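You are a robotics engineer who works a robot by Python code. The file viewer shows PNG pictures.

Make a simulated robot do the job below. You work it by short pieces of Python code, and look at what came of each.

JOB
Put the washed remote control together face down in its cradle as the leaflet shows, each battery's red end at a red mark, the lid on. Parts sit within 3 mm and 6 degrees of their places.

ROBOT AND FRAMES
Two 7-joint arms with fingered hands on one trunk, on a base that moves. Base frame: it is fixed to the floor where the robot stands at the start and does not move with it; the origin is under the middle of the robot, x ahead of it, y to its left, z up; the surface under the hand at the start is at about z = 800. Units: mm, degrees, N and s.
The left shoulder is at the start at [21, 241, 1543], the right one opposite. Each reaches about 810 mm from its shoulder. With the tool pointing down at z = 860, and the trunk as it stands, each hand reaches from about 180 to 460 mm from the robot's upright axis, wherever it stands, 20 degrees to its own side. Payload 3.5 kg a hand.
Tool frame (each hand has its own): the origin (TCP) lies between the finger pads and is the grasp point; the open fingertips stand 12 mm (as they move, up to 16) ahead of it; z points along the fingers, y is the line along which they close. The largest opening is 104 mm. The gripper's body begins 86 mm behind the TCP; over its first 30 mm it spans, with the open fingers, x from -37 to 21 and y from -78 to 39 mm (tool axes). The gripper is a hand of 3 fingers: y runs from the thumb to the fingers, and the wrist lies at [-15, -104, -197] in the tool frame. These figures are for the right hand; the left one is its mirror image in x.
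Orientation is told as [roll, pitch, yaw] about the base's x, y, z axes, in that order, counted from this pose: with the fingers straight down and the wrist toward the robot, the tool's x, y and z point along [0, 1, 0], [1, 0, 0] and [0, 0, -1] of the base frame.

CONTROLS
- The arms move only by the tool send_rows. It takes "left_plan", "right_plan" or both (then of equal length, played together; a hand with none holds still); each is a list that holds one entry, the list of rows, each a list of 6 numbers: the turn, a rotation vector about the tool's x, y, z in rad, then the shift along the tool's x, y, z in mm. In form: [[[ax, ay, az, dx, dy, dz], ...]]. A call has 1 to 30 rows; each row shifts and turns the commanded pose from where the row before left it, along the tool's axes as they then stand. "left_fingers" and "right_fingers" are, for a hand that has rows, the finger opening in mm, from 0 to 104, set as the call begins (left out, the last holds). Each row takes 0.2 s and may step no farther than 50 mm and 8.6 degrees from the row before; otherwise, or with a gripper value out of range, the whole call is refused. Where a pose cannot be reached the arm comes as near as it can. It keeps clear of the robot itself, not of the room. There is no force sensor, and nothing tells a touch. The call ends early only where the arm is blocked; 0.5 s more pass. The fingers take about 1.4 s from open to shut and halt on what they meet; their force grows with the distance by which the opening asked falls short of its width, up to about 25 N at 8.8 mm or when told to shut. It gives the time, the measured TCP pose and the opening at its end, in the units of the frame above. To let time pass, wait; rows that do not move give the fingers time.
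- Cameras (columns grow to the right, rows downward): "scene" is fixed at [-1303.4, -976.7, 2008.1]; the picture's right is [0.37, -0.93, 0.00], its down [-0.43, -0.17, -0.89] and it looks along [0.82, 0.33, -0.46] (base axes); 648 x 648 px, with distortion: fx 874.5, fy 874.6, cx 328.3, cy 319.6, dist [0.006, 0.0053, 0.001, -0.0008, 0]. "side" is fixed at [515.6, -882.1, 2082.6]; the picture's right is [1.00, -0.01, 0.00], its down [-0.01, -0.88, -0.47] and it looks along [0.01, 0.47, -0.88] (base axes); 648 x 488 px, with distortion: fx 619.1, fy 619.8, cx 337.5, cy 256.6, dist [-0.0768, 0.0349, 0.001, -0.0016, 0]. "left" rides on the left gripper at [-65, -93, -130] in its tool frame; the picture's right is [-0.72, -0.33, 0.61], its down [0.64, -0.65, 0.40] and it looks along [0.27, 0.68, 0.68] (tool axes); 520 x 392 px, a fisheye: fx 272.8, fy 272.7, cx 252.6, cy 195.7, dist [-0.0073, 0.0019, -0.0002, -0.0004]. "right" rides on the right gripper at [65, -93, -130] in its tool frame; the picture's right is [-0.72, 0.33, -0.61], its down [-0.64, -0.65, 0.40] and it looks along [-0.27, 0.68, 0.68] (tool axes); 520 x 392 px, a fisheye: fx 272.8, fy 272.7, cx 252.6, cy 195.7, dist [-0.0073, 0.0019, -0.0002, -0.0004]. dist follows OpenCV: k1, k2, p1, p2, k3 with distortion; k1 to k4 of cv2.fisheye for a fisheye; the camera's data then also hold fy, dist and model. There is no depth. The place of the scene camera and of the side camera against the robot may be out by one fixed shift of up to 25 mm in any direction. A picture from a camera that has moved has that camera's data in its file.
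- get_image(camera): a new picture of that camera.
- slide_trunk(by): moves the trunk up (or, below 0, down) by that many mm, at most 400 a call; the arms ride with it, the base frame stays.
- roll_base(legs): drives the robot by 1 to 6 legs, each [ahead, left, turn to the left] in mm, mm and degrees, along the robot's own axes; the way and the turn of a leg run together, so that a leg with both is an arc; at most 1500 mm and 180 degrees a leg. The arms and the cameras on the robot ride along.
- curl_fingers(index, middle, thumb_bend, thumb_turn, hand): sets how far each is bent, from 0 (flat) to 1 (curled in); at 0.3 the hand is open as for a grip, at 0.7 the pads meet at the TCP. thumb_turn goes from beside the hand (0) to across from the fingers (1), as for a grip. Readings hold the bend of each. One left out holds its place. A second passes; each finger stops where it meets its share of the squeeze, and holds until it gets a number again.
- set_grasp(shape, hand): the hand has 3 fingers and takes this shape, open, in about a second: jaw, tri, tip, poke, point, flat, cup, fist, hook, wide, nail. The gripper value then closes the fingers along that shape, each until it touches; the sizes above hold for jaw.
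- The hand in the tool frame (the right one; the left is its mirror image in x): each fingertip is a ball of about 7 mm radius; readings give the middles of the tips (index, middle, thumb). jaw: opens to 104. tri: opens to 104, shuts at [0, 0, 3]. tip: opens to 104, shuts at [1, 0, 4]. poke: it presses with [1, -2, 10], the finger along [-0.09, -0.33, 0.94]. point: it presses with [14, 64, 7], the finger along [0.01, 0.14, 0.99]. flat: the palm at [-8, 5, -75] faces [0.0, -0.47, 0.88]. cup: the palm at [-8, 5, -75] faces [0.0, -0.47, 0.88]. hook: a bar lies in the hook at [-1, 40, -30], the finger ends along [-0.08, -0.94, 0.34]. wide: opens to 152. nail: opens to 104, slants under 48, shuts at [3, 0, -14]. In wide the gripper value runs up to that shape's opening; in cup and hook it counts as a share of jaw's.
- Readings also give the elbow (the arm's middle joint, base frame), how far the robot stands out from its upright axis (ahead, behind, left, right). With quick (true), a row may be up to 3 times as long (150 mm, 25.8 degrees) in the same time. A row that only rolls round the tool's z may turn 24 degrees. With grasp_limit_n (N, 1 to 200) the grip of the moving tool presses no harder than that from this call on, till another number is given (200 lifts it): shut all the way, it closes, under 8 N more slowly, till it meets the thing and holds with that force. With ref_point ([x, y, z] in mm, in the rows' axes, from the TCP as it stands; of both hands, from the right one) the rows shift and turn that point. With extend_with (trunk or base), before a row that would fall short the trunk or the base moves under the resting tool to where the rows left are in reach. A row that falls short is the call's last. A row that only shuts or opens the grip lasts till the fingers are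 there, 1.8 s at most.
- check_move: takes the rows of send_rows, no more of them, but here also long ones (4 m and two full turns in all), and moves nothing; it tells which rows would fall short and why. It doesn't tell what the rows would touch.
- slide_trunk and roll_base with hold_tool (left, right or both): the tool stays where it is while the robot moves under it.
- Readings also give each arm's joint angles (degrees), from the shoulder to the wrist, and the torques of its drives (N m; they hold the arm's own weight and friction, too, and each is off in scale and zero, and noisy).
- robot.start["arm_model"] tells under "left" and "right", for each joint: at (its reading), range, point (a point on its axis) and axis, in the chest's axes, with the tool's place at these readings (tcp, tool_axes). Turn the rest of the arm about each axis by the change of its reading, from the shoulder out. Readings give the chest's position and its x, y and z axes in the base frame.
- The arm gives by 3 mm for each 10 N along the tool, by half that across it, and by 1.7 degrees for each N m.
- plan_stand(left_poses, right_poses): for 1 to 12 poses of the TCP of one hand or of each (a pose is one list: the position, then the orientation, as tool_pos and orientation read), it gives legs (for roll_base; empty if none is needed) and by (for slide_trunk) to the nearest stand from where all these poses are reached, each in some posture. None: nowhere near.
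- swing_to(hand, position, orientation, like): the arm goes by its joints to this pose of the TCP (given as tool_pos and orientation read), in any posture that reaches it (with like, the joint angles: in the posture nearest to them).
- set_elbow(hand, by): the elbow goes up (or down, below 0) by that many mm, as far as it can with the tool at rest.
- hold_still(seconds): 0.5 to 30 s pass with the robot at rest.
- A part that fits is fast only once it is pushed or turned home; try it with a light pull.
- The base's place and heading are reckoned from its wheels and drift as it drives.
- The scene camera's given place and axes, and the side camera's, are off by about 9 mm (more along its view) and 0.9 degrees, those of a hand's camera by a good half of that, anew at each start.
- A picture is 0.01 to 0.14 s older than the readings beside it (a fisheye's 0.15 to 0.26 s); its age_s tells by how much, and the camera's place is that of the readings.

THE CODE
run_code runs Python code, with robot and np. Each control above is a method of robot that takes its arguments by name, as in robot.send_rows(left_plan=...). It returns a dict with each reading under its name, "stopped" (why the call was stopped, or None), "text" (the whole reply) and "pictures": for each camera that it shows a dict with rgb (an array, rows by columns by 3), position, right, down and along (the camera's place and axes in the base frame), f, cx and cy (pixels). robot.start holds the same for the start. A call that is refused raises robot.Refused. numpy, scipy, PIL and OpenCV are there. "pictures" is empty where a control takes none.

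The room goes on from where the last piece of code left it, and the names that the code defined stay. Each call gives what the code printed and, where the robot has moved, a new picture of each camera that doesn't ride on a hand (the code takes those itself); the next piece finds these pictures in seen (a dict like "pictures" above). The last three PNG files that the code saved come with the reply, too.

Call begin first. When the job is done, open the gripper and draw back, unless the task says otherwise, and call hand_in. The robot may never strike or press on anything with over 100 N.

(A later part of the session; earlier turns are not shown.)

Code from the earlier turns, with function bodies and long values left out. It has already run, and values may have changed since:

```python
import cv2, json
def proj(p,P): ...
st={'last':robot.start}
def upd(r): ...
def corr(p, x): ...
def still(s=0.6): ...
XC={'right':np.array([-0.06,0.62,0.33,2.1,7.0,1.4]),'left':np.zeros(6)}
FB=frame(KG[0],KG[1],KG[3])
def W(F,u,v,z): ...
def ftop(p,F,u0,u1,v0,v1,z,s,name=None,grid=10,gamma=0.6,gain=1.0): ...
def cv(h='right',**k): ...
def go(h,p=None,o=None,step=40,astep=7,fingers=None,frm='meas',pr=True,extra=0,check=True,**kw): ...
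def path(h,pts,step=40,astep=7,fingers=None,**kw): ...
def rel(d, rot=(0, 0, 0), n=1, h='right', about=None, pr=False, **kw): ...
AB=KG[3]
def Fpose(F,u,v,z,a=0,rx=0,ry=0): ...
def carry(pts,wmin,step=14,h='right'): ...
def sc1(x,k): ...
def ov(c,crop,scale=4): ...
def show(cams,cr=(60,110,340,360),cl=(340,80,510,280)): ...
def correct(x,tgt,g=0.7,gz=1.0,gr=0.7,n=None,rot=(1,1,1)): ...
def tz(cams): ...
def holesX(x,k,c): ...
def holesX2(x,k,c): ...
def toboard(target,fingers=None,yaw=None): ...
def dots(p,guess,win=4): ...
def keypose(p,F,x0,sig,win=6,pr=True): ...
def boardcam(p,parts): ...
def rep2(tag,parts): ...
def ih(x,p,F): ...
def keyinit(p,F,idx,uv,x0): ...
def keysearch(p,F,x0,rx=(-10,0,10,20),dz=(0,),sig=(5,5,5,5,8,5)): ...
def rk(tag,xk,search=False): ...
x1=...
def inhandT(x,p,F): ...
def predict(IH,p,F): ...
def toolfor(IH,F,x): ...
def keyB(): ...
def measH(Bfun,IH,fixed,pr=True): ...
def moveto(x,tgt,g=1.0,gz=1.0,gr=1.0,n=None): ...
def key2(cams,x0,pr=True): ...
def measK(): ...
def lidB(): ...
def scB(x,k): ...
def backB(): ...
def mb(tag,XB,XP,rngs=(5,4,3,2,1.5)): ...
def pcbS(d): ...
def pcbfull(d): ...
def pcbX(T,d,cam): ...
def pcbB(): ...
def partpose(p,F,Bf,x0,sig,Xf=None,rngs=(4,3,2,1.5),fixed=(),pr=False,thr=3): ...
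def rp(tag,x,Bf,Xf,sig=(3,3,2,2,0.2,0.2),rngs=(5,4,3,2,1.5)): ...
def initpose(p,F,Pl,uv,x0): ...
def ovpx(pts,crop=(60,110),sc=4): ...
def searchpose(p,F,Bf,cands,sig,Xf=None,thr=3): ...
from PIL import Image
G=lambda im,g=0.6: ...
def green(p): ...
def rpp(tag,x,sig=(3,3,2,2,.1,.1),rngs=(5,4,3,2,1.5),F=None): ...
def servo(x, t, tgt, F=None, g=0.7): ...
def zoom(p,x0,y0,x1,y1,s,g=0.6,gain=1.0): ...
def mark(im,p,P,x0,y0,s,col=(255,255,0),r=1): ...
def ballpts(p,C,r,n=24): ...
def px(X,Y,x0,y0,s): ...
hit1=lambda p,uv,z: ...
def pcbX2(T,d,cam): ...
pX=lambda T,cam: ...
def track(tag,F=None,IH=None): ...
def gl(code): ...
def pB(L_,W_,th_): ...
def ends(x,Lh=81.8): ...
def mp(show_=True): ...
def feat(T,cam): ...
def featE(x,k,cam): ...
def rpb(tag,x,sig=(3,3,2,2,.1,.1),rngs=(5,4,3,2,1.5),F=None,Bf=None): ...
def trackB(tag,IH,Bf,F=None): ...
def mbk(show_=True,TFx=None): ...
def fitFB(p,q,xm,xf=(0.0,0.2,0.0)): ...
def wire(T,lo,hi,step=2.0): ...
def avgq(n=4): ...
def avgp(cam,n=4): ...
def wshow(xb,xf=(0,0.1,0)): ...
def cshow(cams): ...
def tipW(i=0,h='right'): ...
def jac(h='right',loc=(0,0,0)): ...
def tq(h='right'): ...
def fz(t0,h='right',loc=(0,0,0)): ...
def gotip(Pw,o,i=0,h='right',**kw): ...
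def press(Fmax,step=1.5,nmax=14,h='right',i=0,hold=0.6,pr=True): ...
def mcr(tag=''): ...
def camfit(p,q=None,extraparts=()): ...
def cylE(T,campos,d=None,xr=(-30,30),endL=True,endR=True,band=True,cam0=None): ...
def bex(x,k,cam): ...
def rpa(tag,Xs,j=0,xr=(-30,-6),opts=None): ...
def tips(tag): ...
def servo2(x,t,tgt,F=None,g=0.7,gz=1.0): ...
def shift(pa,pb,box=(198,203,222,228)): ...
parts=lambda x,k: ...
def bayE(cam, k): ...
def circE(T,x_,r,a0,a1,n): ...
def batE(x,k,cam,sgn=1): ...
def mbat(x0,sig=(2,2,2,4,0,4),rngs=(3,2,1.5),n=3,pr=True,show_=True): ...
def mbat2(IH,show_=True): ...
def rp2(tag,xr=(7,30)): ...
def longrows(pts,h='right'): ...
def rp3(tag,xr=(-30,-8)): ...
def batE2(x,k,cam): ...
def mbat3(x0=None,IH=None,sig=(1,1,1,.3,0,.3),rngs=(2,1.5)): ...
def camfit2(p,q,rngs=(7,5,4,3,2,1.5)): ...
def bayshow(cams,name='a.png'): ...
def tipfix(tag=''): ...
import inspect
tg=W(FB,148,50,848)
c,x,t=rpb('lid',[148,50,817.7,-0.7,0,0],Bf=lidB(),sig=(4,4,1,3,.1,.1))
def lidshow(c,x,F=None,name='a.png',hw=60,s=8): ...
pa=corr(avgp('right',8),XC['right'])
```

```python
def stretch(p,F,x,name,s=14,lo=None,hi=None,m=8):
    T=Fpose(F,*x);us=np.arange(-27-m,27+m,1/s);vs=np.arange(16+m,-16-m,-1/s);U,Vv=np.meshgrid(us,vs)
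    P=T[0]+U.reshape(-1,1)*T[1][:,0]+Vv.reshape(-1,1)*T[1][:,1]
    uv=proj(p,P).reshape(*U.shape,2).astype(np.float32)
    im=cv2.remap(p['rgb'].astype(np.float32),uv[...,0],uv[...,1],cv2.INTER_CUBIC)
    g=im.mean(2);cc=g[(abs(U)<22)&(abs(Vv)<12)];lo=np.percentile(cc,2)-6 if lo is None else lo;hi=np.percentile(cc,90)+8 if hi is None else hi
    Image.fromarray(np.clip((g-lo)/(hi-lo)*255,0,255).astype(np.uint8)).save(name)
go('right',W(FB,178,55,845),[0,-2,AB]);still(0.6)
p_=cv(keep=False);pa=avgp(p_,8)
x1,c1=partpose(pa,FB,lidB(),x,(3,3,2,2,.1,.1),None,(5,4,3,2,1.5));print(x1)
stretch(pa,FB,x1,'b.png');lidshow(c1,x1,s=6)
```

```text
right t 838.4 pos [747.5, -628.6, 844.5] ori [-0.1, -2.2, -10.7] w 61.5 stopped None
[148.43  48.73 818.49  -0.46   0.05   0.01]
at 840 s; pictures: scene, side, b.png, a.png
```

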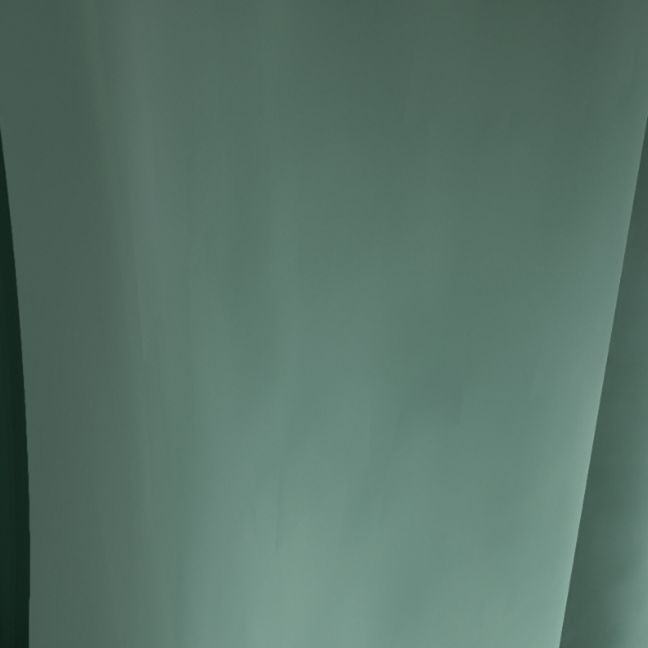

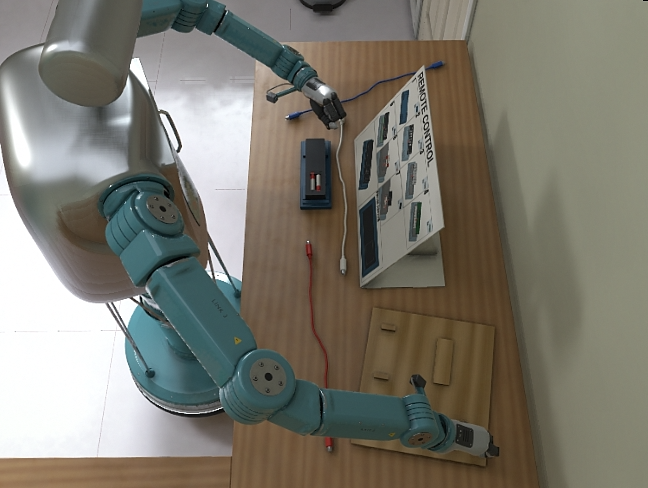

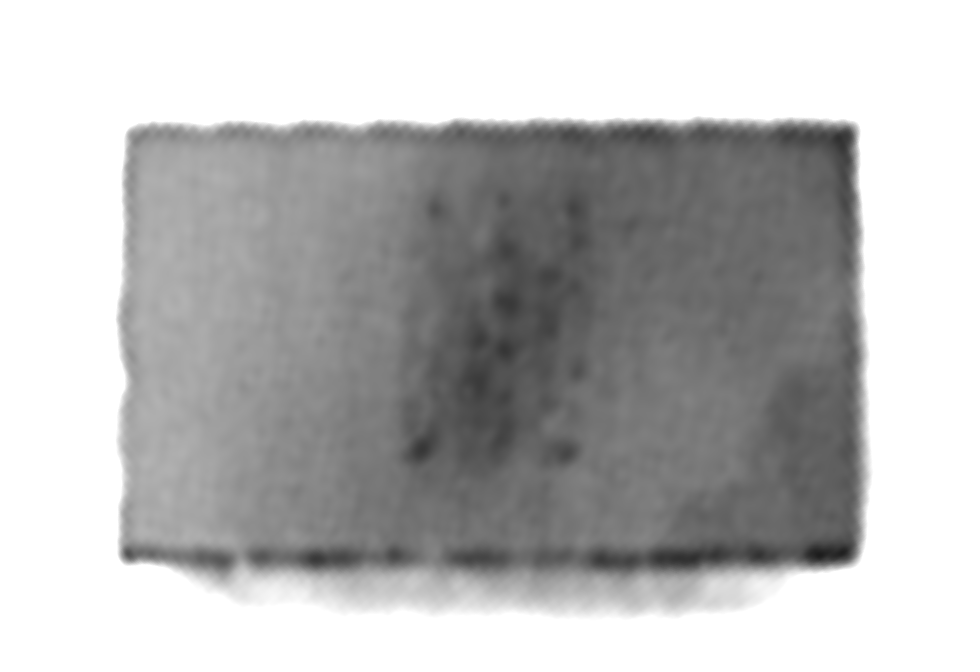

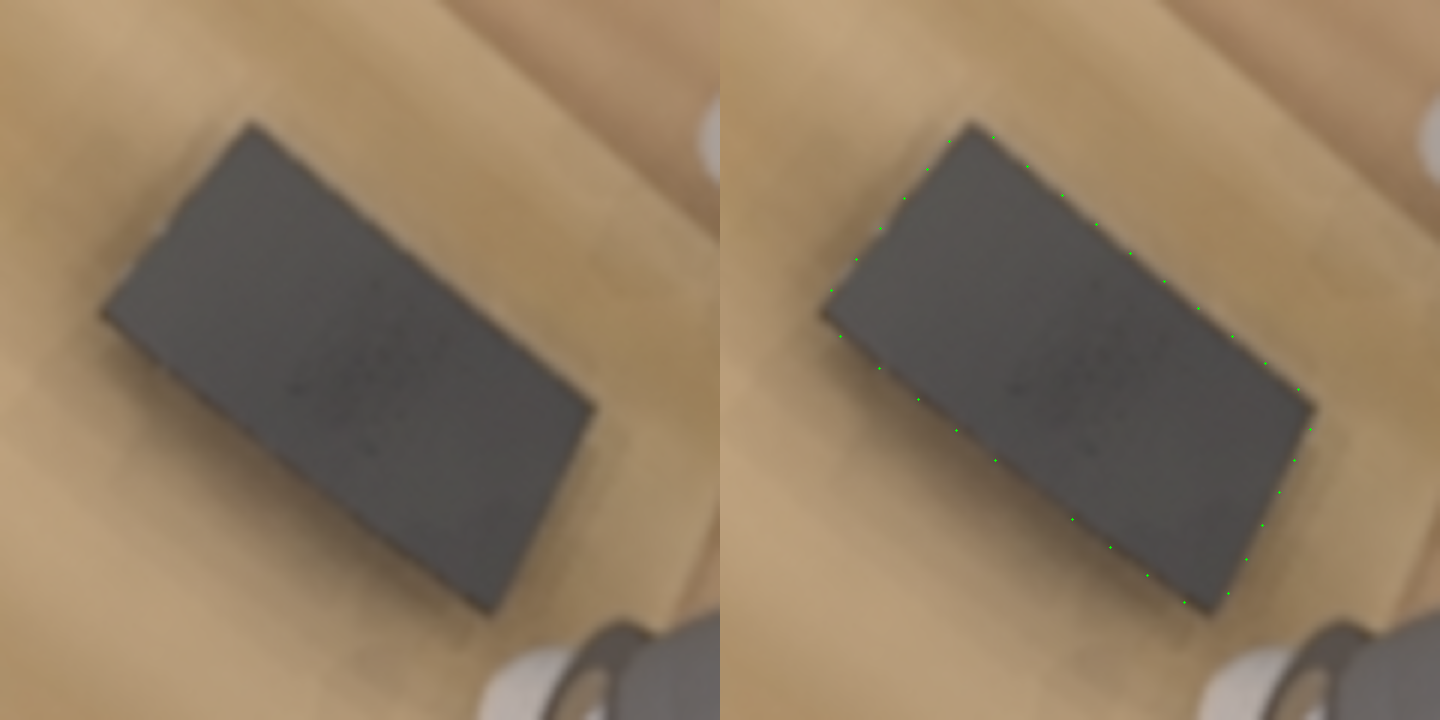

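```python
go('right',W(FB,148,49,840),[0,-2,AB-0.4])
def curl(i,m,t,tt=None,pr=True):
    k=dict(index=i,middle=m,thumb_bend=t,hand='right')
    if tt is not None:k['thumb_turn']=tt
    r=upd(robot.curl_fingers(**k))
    if pr:print('curl',(i,m,t),r['right_bend'],r['right_fingertips'],'w',r['right_width'])
    return r
curl(0.52,0.527,0.555);still(0.6)
c,x,t=rpb('lid',x1,Bf=lidB(),sig=(2,2,1,2,.1,.1));lidshow(c,x,s=6)
```

```text
right t 840.2 pos [749.4, -598.5, 843.6] ori [-0.1, -1.9, -10.9] w 61.5 stopped None
curl (0.52, 0.527, 0.555) [0.52, 0.52, 0.53, 1.0] [[5.6, 31.0, 4.1], [-10.7, 30.6, 4.4], [0.8, -27.5, 2.7]] w 43.4
lid [147.33  48.91 819.48  -0.3    0.07   0.01] tool [147.41  49.4  843.83] [ -0.04  -1.8  -10.61] w 43.4 tq [6.39, 13.43] 
   tips in part: thumb [ -0.64 -26.89  20.82] idx [-5.62 31.61 21.19] mid [10.69 31.27 20.89]
at 842 s; pictures: scene, side, a.png
```

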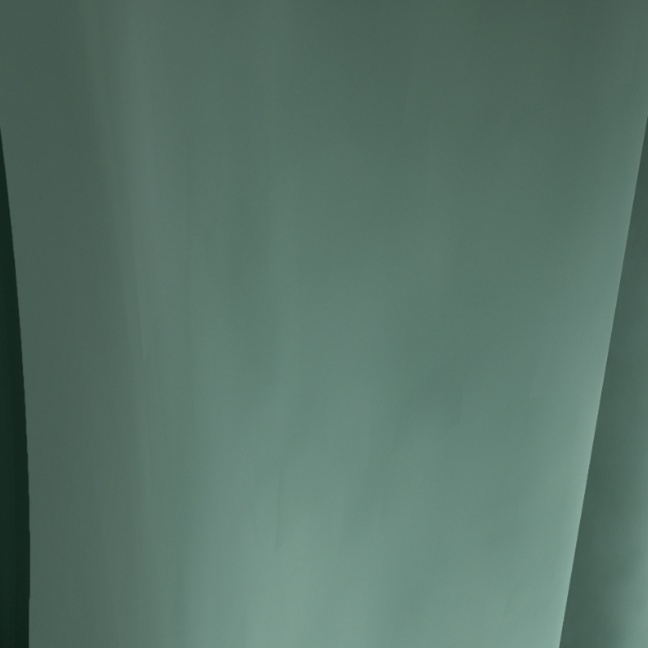

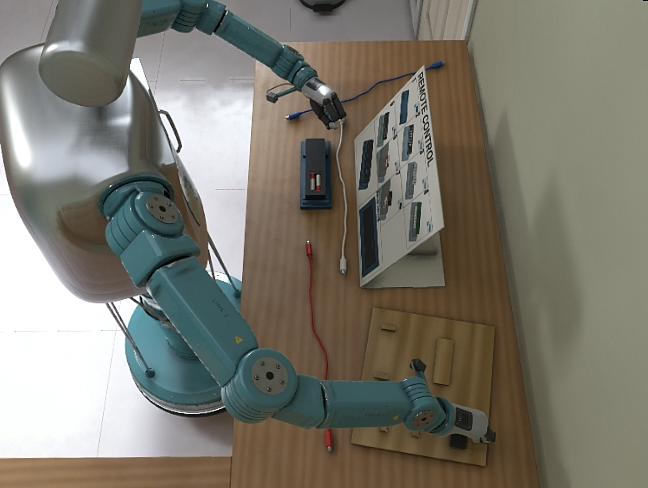

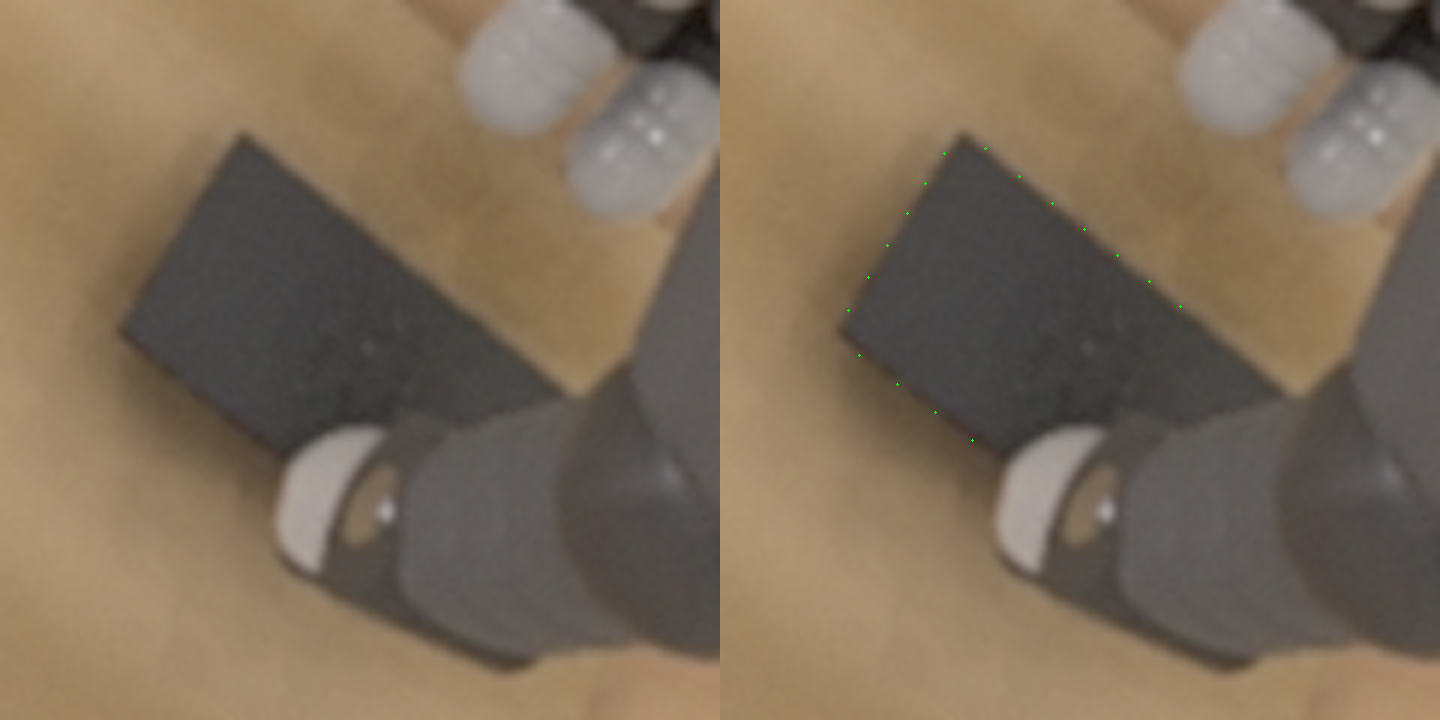

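```python
curl(0.545,0.55,0.55);still(0.4)
rel([0,0,-10],n=3);still(0.5)
c,x,t=rpb('lid',x,Bf=lidB(),sig=(2,2,1,2,.1,.1))
servo(x,t,(2.0,0,t[:,2].mean()-5),g=0.8);still(0.5)
c,x,t=rpb('lid',x,Bf=lidB(),sig=(2,2,1,2,.1,.1));lidshow(c,x,s=6)
```

```text
curl (0.545, 0.55, 0.55) [0.54, 0.55, 0.54, 1.0] [[5.8, 28.2, 3.7], [-10.3, 27.2, 4.6], [0.8, -27.5, 2.7]] w 40.7
Traceback (most recent call last):
  File "code196", line 2, in <module>
    curl(0.545,0.55,0.55);still(0.4)
                          ~~~~~^^^^^
  File "code15", line 3, in still
    return upd(robot.hold_still(seconds=s))
               ~~~~~~~~~~~~~~~~^^^^^^^^^^^
Refused: 0.4 is not a number from 0.5 to 30
at 843 s; pictures: scene, side
```

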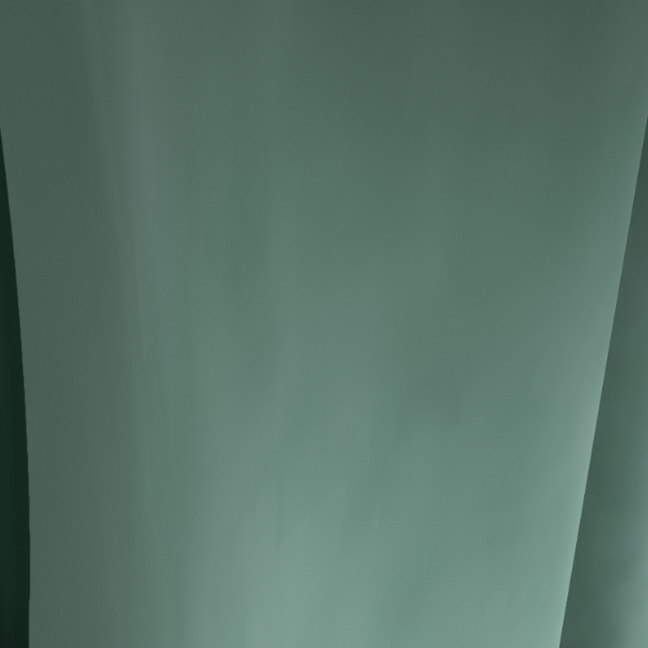

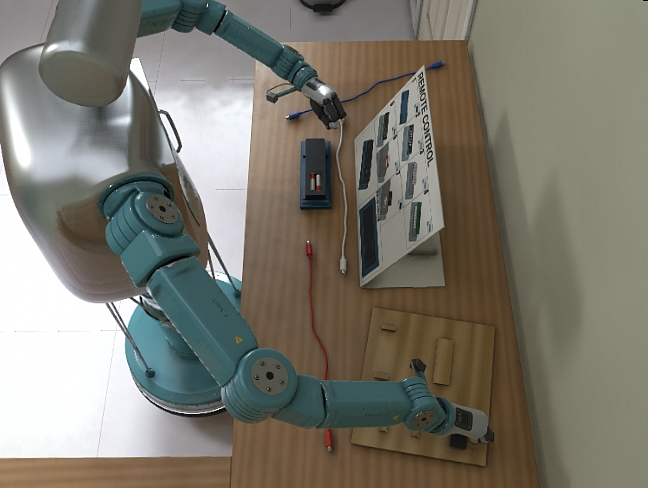

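```python
rel([0,0,-10],n=3);still(0.5)
c,x,t=rpb('lid',x,Bf=lidB(),sig=(2,2,1,2,.1,.1))
servo(x,t,(4.0,0,t[:,2].mean()-5),g=0.8);still(0.5)
c,x,t=rpb('lid',x,Bf=lidB(),sig=(2,2,1,2,.1,.1));lidshow(c,x,s=6)
```

```text
lid [146.94  49.72 819.86  -0.25   0.07   0.  ] tool [146.34  49.85 832.47] [ -0.11  -1.78 -10.67] w 40.7 tq [6.34, 13.74] 
   tips in part: thumb [ -1.36 -27.27   9.09] idx [-6.42 28.43  9.74] mid [ 9.68 27.48  8.84]
lid [148.15  48.2  819.88  -0.51   0.08   0.  ] tool [151.69  48.26 827.53] [ -0.12  -1.87 -10.69] w 40.7 tq [6.17, 13.72] 
   tips in part: thumb [  2.89 -27.3    4.08] idx [-2.4  28.38  4.81] mid [13.7  27.49  3.92]
at 847 s; pictures: scene, side, a.png
```

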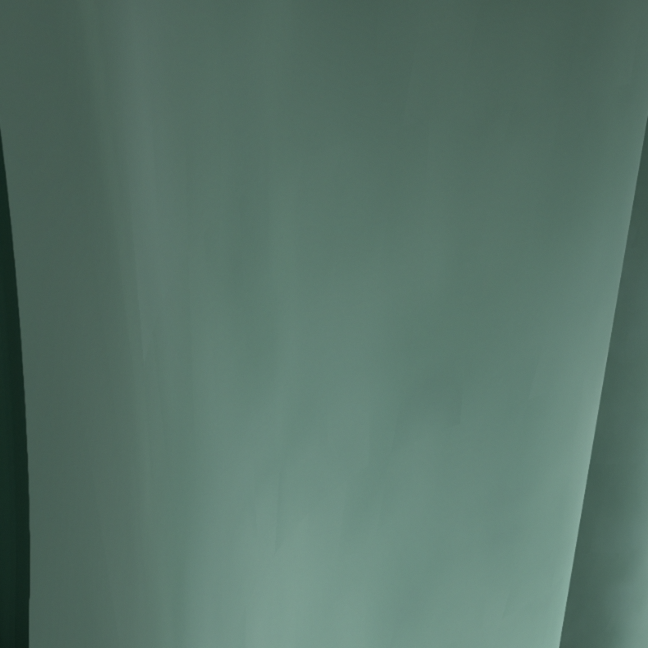

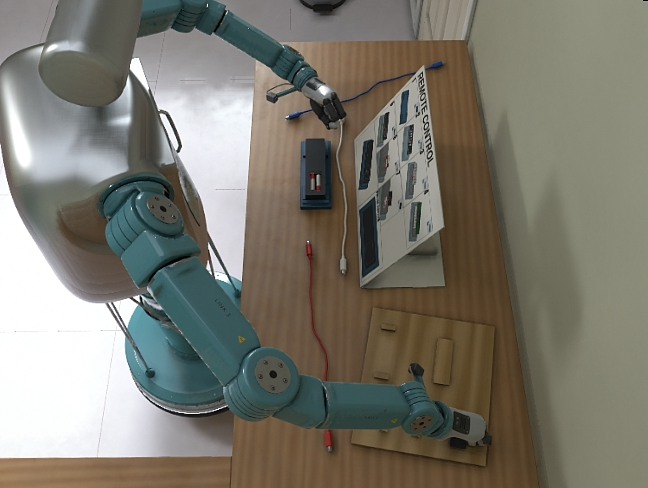

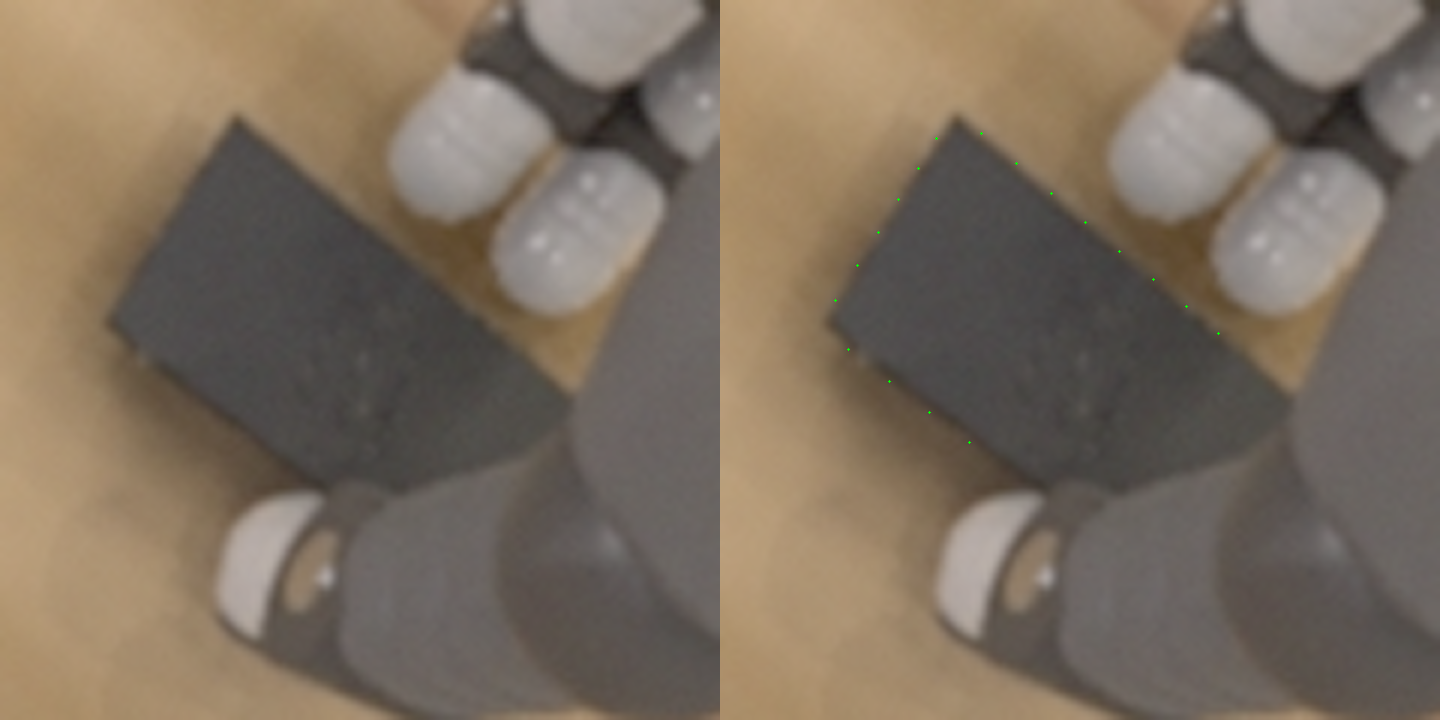

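```python
x[2]=818.4;SL=(2,2,0.05,2,.1,.1)
c,x,t=rpb('lid',x,Bf=lidB(),sig=SL)
t0=tq('right')
servo(x,t,(4.0,0,2.5),g=0.7);still(0.5)
x[2]=818.4;c,x,t=rpb('lid',x,Bf=lidB(),sig=SL);print(fz(t0))
servo(x,t,(4.0,0,0.8),g=0.7);still(0.5)
x[2]=818.4;c,x,t=rpb('lid',x,Bf=lidB(),sig=SL);print(fz(t0),st['last']['right_fingertips']);lidshow(c,x,s=6)
```

```text
lid [148.53  49.47 818.4   -0.37   0.1   -0.  ] tool [151.8   48.28 827.53] [ -0.12  -1.87 -10.7 ] w 40.7 tq [5.94, 13.82] 
   tips in part: thumb [  2.55 -28.56   5.58] idx [-2.6  27.13  6.29] mid [13.51 26.2   5.39]
lid [147.96  49.88 818.4   -0.67   0.11  -0.  ] tool [152.22  49.56 824.46] [ -0.05  -1.82 -10.72] w 40.7 tq [6.11, 13.97] 
   tips in part: thumb [  3.67 -27.67   2.54] idx [-1.75 28.    3.19] mid [14.36 27.15  2.27]
[ 1.32 -0.54 -1.37]
lid [147.31  48.36 818.4   -0.72   0.12   0.  ] tool [152.59  48.17 821.97] [ -0.01  -1.79 -10.72] w 40.7 tq [6.29, 13.48] 
   tips in part: thumb [  4.72 -27.53   0.07] idx [-0.76 28.13  0.69] mid [15.34 27.3  -0.23]
[-1.06 -0.17  0.44] [[5.8, 28.2, 3.7], [-10.3, 27.2, 4.6], [0.8, -27.5, 2.7]]
at 852 s; pictures: scene, side, a.png
```

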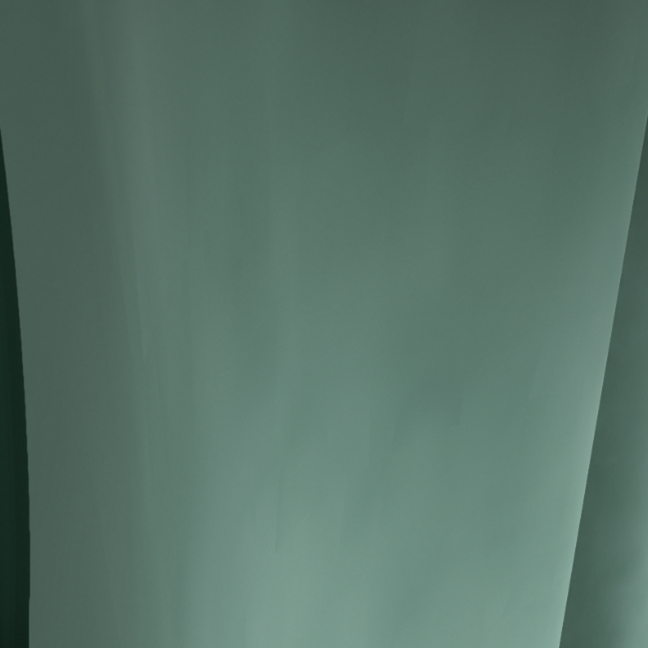

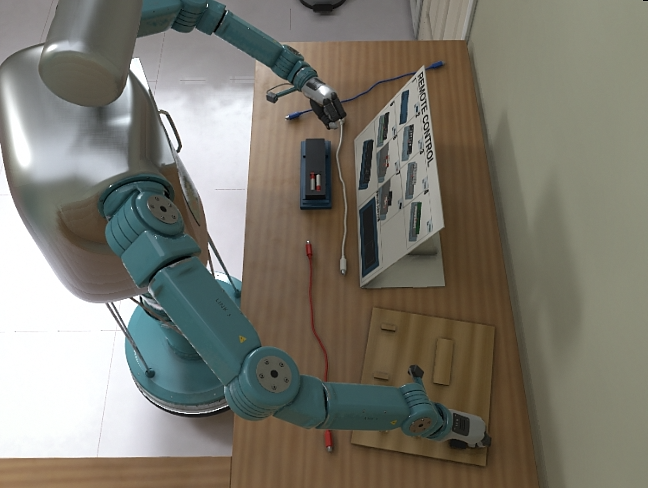

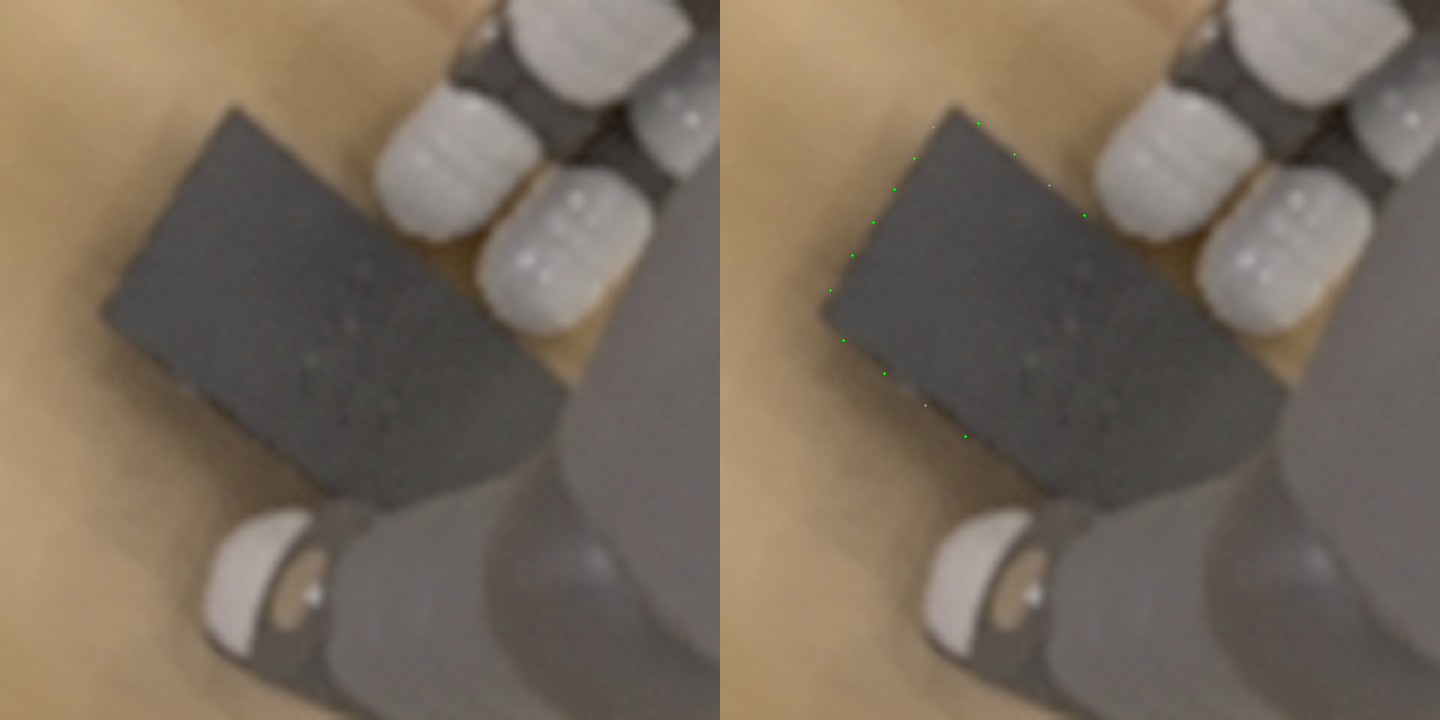

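```python
for cmd in [(0.567,0.568,0.573),(0.58,0.58,0.587)]:
    curl(*cmd);x[2]=818.4;c,x,t=rpb('lid',x,Bf=lidB(),sig=SL);print(fz(t0))
lidshow(c,x,s=6)
```

```text
curl (0.567, 0.568, 0.573) [0.56, 0.56, 0.56, 1.0] [[5.3, 24.4, 4.1], [-11.2, 25.8, 4.3], [2.2, -25.7, 3.0]] w 36.0
lid [147.3   48.31 818.4   -0.86   0.13   0.  ] tool [152.57  48.17 821.96] [ -0.01  -1.79 -10.71] w 36.0 tq [6.04, 13.93] 
   tips in part: thumb [  3.36 -25.67  -0.18] idx [-0.3  24.4   0.17] mid [16.18 25.99  0.01]
[ 0.01  0.06 -0.21]
curl (0.58, 0.58, 0.587) [0.57, 0.57, 0.57, 1.0] [[6.1, 24.4, 4.3], [-11.6, 23.9, 4.4], [2.3, -24.2, 3.1]] w 33.2
lid [147.37  48.19 818.4   -1.14   0.13   0.01] tool [152.57  48.18 821.97] [ -0.01  -1.79 -10.71] w 33.2 tq [6.1, 13.86] 
   tips in part: thumb [  3.29 -24.03  -0.23] idx [-1.29 24.51 -0.03] mid [16.42 24.3  -0.14]
[ 0.41 -0.19 -0.43]
at 855 s; pictures: scene, side, a.png
```

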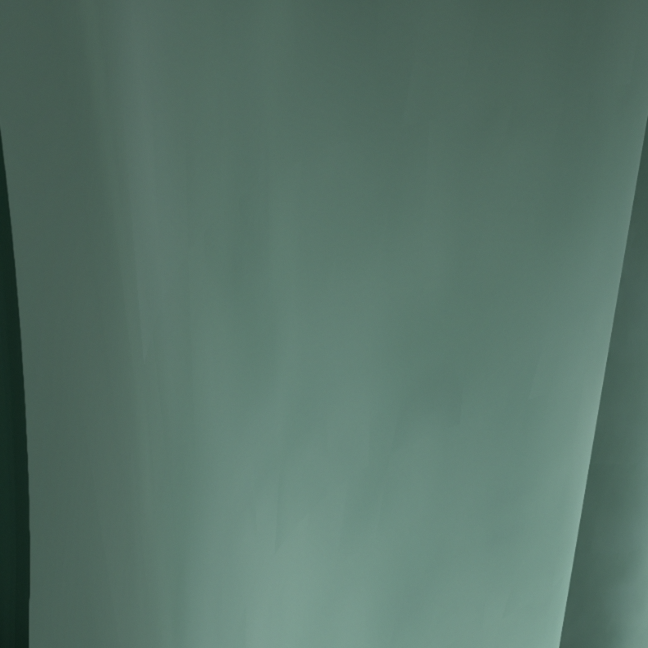

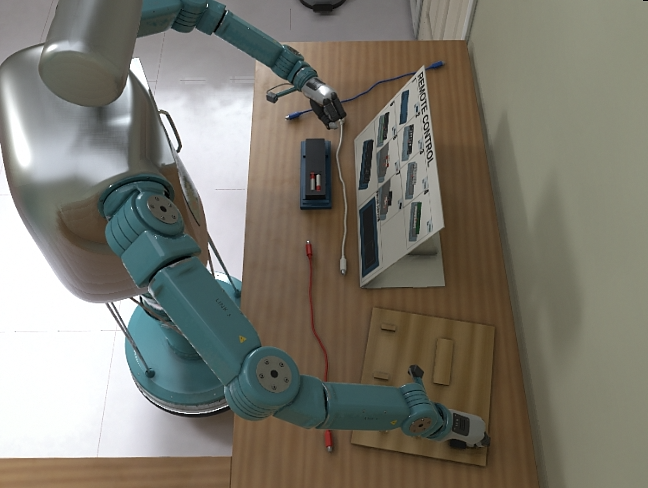

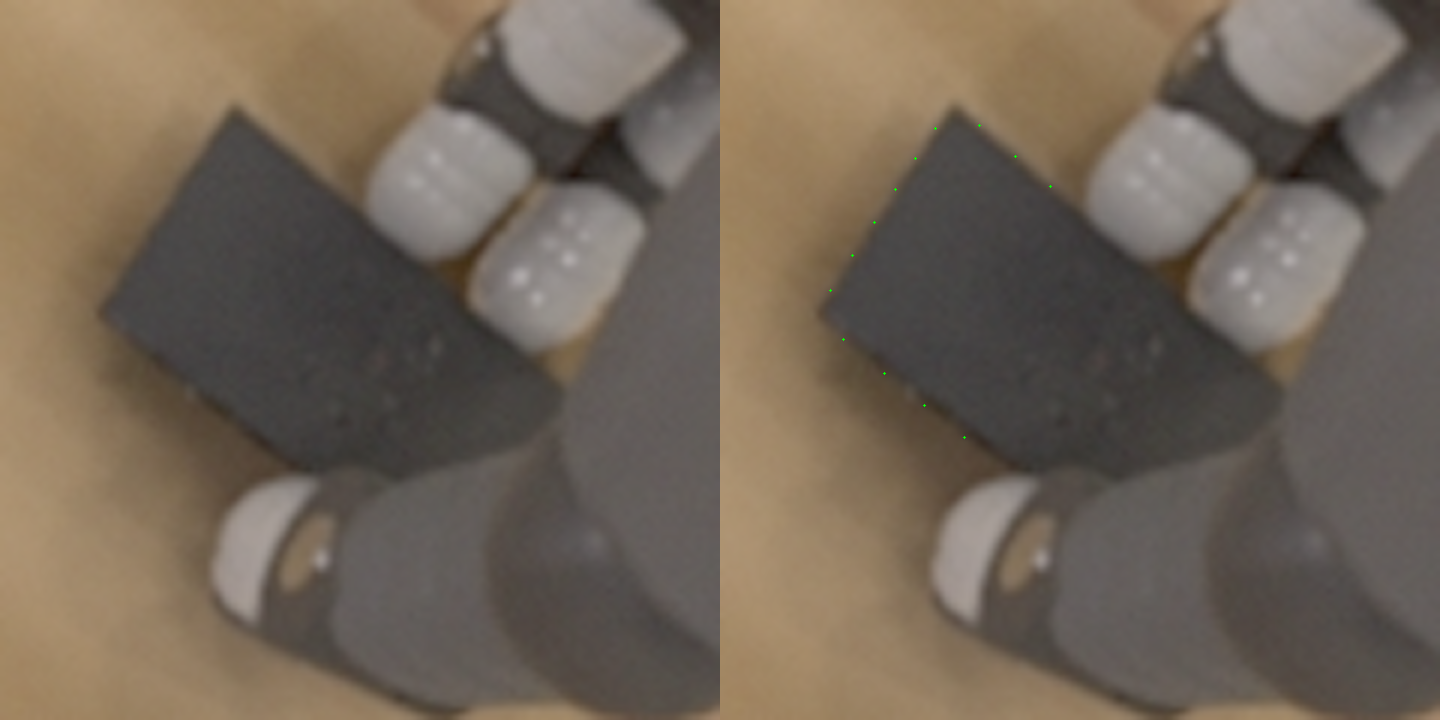

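```python
for cmd in [(0.588,0.587,0.594),(0.596,0.594,0.60)]:
    curl(*cmd);x[2]=818.4;c,x,t=rpb('lid',x,Bf=lidB(),sig=SL);print(fz(t0))
lidshow(c,x,s=6)
```

```text
curl (0.588, 0.587, 0.594) [0.58, 0.58, 0.58, 1.0] [[5.5, 22.9, 4.3], [-11.1, 22.8, 4.7], [1.9, -22.7, 2.8]] w 31.5
lid [147.33  47.52 818.4   -1.19   0.14   0.01] tool [152.58  48.18 821.97] [ -0.01  -1.79 -10.71] w 31.5 tq [6.1, 13.38] 
   tips in part: thumb [  3.71 -21.87   0.11] idx [-0.65 23.69 -0.07] mid [15.94 23.88 -0.47]
[-0.02 -0.67 -0.03]
curl (0.596, 0.594, 0.6) [0.59, 0.58, 0.6, 1.0] [[6.3, 22.0, 4.4], [-10.9, 21.7, 4.7], [0.9, -20.9, 3.3]] w 27.9
lid [147.54  47.55 818.4   -1.1    0.13   0.  ] tool [152.59  48.22 822.11] [ -0.01  -1.81 -10.71] w 27.8 tq [5.85, 13.34] 
   tips in part: thumb [  3.78 -21.46   0.36] idx [-1.38 21.71 -0.68] mid [15.62 21.66 -0.18]
[-0.12 -0.45  0.49]
at 858 s; pictures: scene, side, a.png
```

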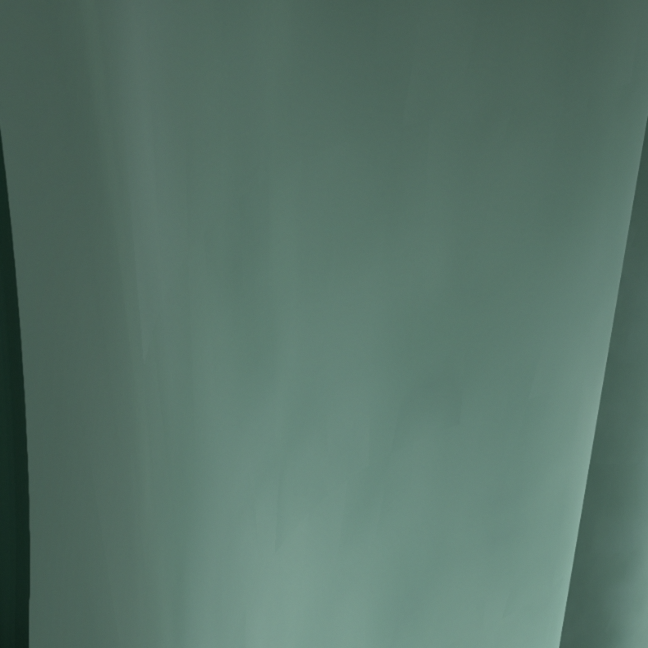

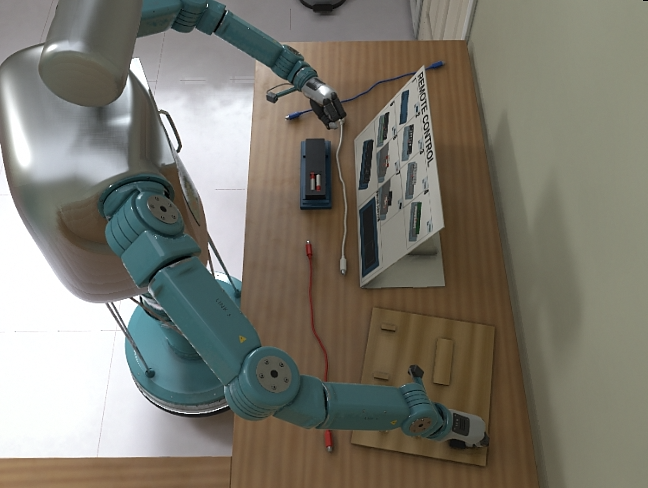

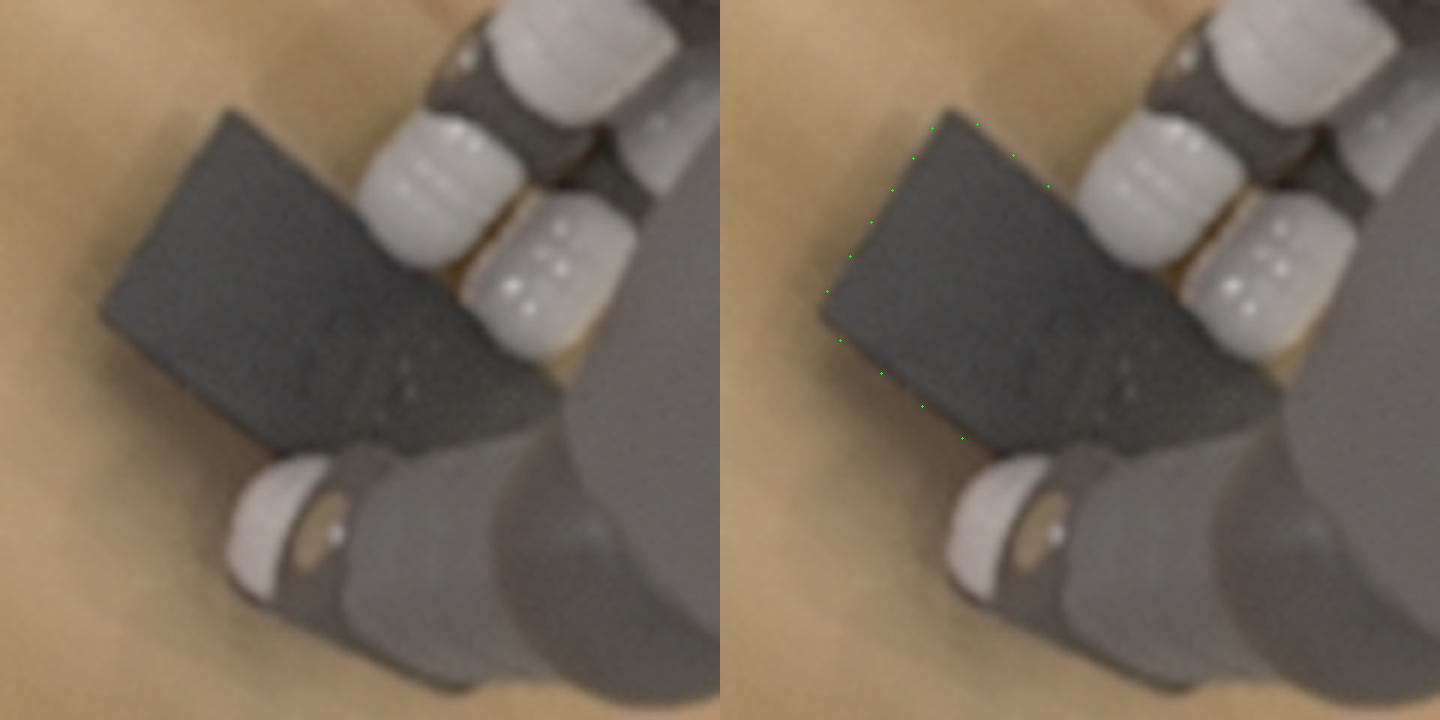

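```python
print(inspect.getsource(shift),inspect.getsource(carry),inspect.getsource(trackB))
c0=c
rel([0,0,4],n=3);still(0.6)
x[2]+=4
c,x,t=rpb('lid',x,Bf=lidB(),sig=(2,2,0.05,2,.1,.1));print(st['last']['right_fingertips'])
lidshow(c,x,s=6)
```

```text
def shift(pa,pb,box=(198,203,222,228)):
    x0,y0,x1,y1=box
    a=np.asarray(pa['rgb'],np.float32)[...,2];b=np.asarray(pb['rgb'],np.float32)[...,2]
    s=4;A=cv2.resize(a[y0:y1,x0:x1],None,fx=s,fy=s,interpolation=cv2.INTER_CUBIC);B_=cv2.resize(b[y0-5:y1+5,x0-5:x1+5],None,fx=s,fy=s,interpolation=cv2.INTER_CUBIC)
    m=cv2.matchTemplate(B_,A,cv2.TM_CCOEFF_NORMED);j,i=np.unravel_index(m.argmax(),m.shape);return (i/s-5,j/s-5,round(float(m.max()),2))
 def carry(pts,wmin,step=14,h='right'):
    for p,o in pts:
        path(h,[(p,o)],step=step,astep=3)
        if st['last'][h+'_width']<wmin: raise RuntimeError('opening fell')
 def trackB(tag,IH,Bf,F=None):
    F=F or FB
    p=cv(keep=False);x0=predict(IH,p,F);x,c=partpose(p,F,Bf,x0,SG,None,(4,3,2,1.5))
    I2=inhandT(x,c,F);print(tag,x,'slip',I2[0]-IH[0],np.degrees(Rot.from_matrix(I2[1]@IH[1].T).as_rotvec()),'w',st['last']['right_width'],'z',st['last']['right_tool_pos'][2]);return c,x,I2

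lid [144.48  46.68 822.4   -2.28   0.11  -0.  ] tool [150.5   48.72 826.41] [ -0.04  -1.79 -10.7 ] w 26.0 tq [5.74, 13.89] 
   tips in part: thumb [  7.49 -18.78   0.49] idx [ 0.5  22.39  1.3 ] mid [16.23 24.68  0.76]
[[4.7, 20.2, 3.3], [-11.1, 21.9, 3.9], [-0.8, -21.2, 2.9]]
at 861 s; pictures: scene, side, a.png
```

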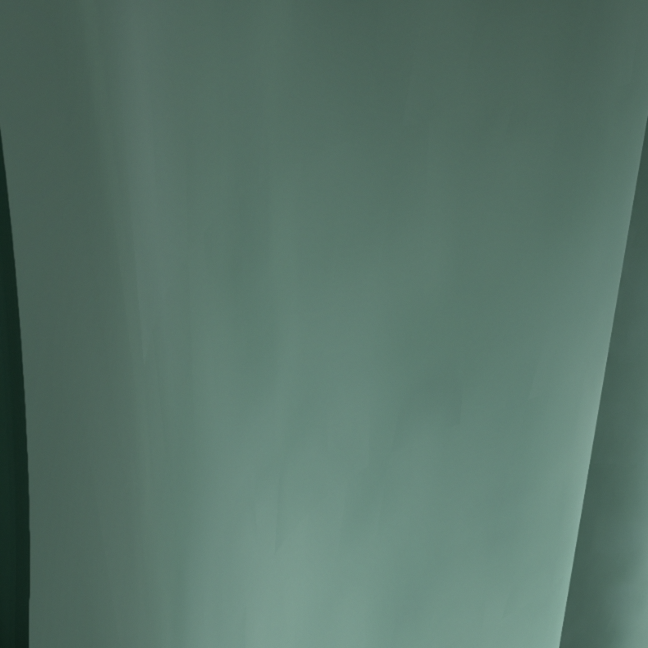

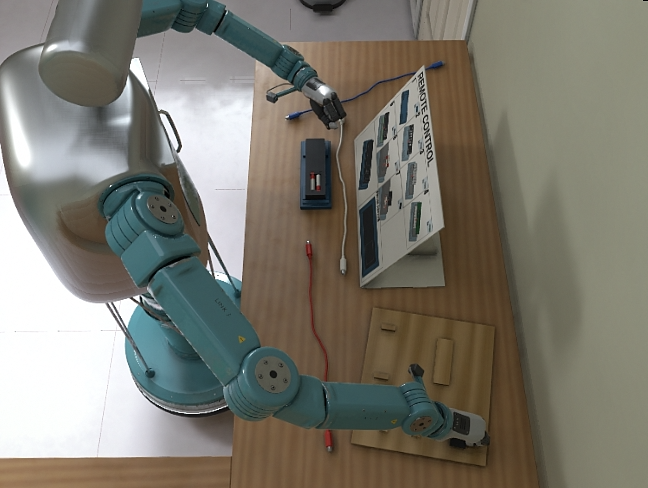

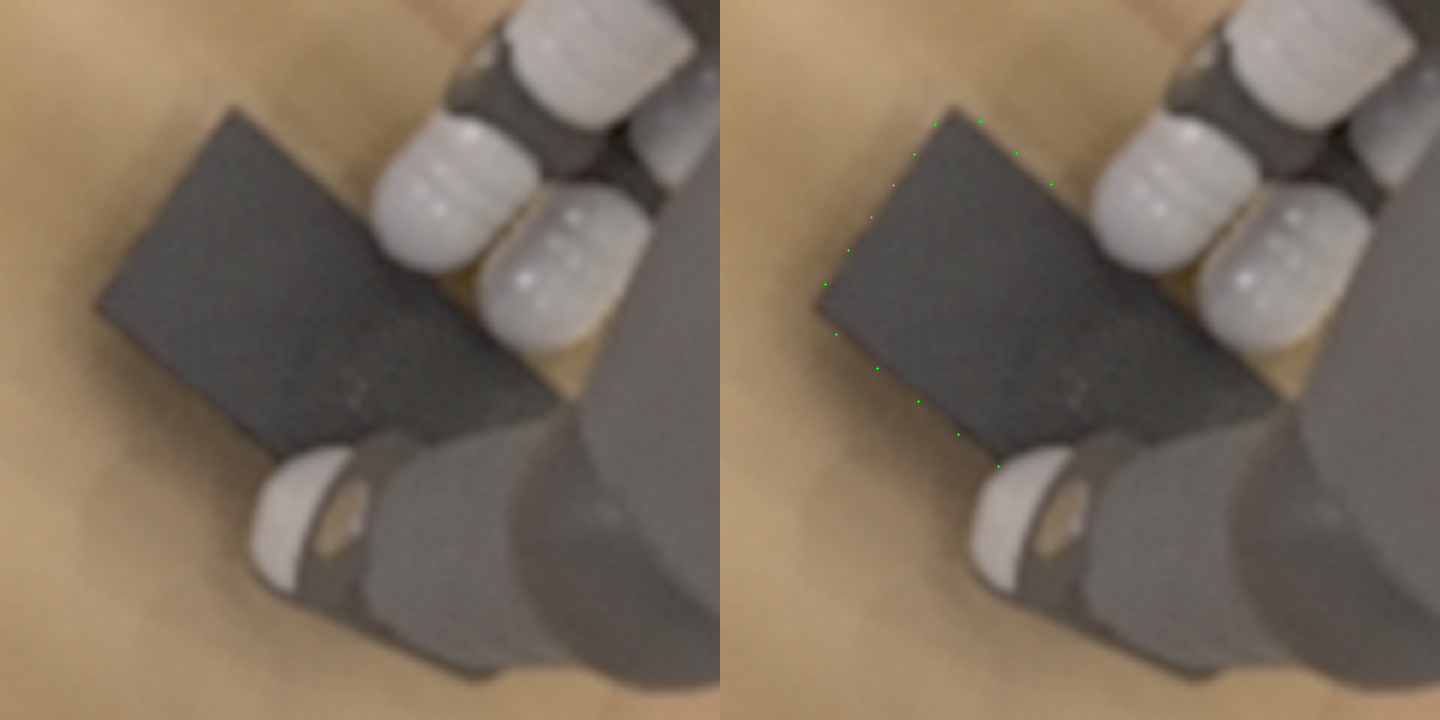

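```python
pA=c
curl(0.575,0.575,0.58);curl(0.545,0.55,0.555);still(0.5)
x[2]=817.3;x[0]+=3;x[1]+=3
c,x,t=rpb('lid',x,Bf=lidB(),sig=(3,3,0.05,3,.1,.1));print(shift(pA,c,box=(185,215,215,265)))
lidshow(c,x,s=6)
```

```text
curl (0.575, 0.575, 0.58) [0.57, 0.57, 0.57, 1.0] [[6.6, 24.4, 4.3], [-10.5, 23.6, 4.2], [0.5, -23.9, 2.6]] w 33.7
curl (0.545, 0.55, 0.555) [0.54, 0.55, 0.56, 1.0] [[5.6, 27.9, 4.2], [-10.3, 27.2, 3.7], [-1.2, -26.7, 3.2]] w 40.3
lid [145.48  49.62 817.3   -1.04   0.14  -0.  ] tool [150.63  48.6  825.99] [ -0.05  -1.77 -10.69] w 40.3 tq [6.07, 13.88] 
   tips in part: thumb [  6.76 -27.48   4.73] idx [-0.84 27.02  5.28] mid [15.07 26.54  5.77]
(np.float64(0.25), np.float64(1.25), 0.98)
at 864 s; pictures: scene, side, a.png
```

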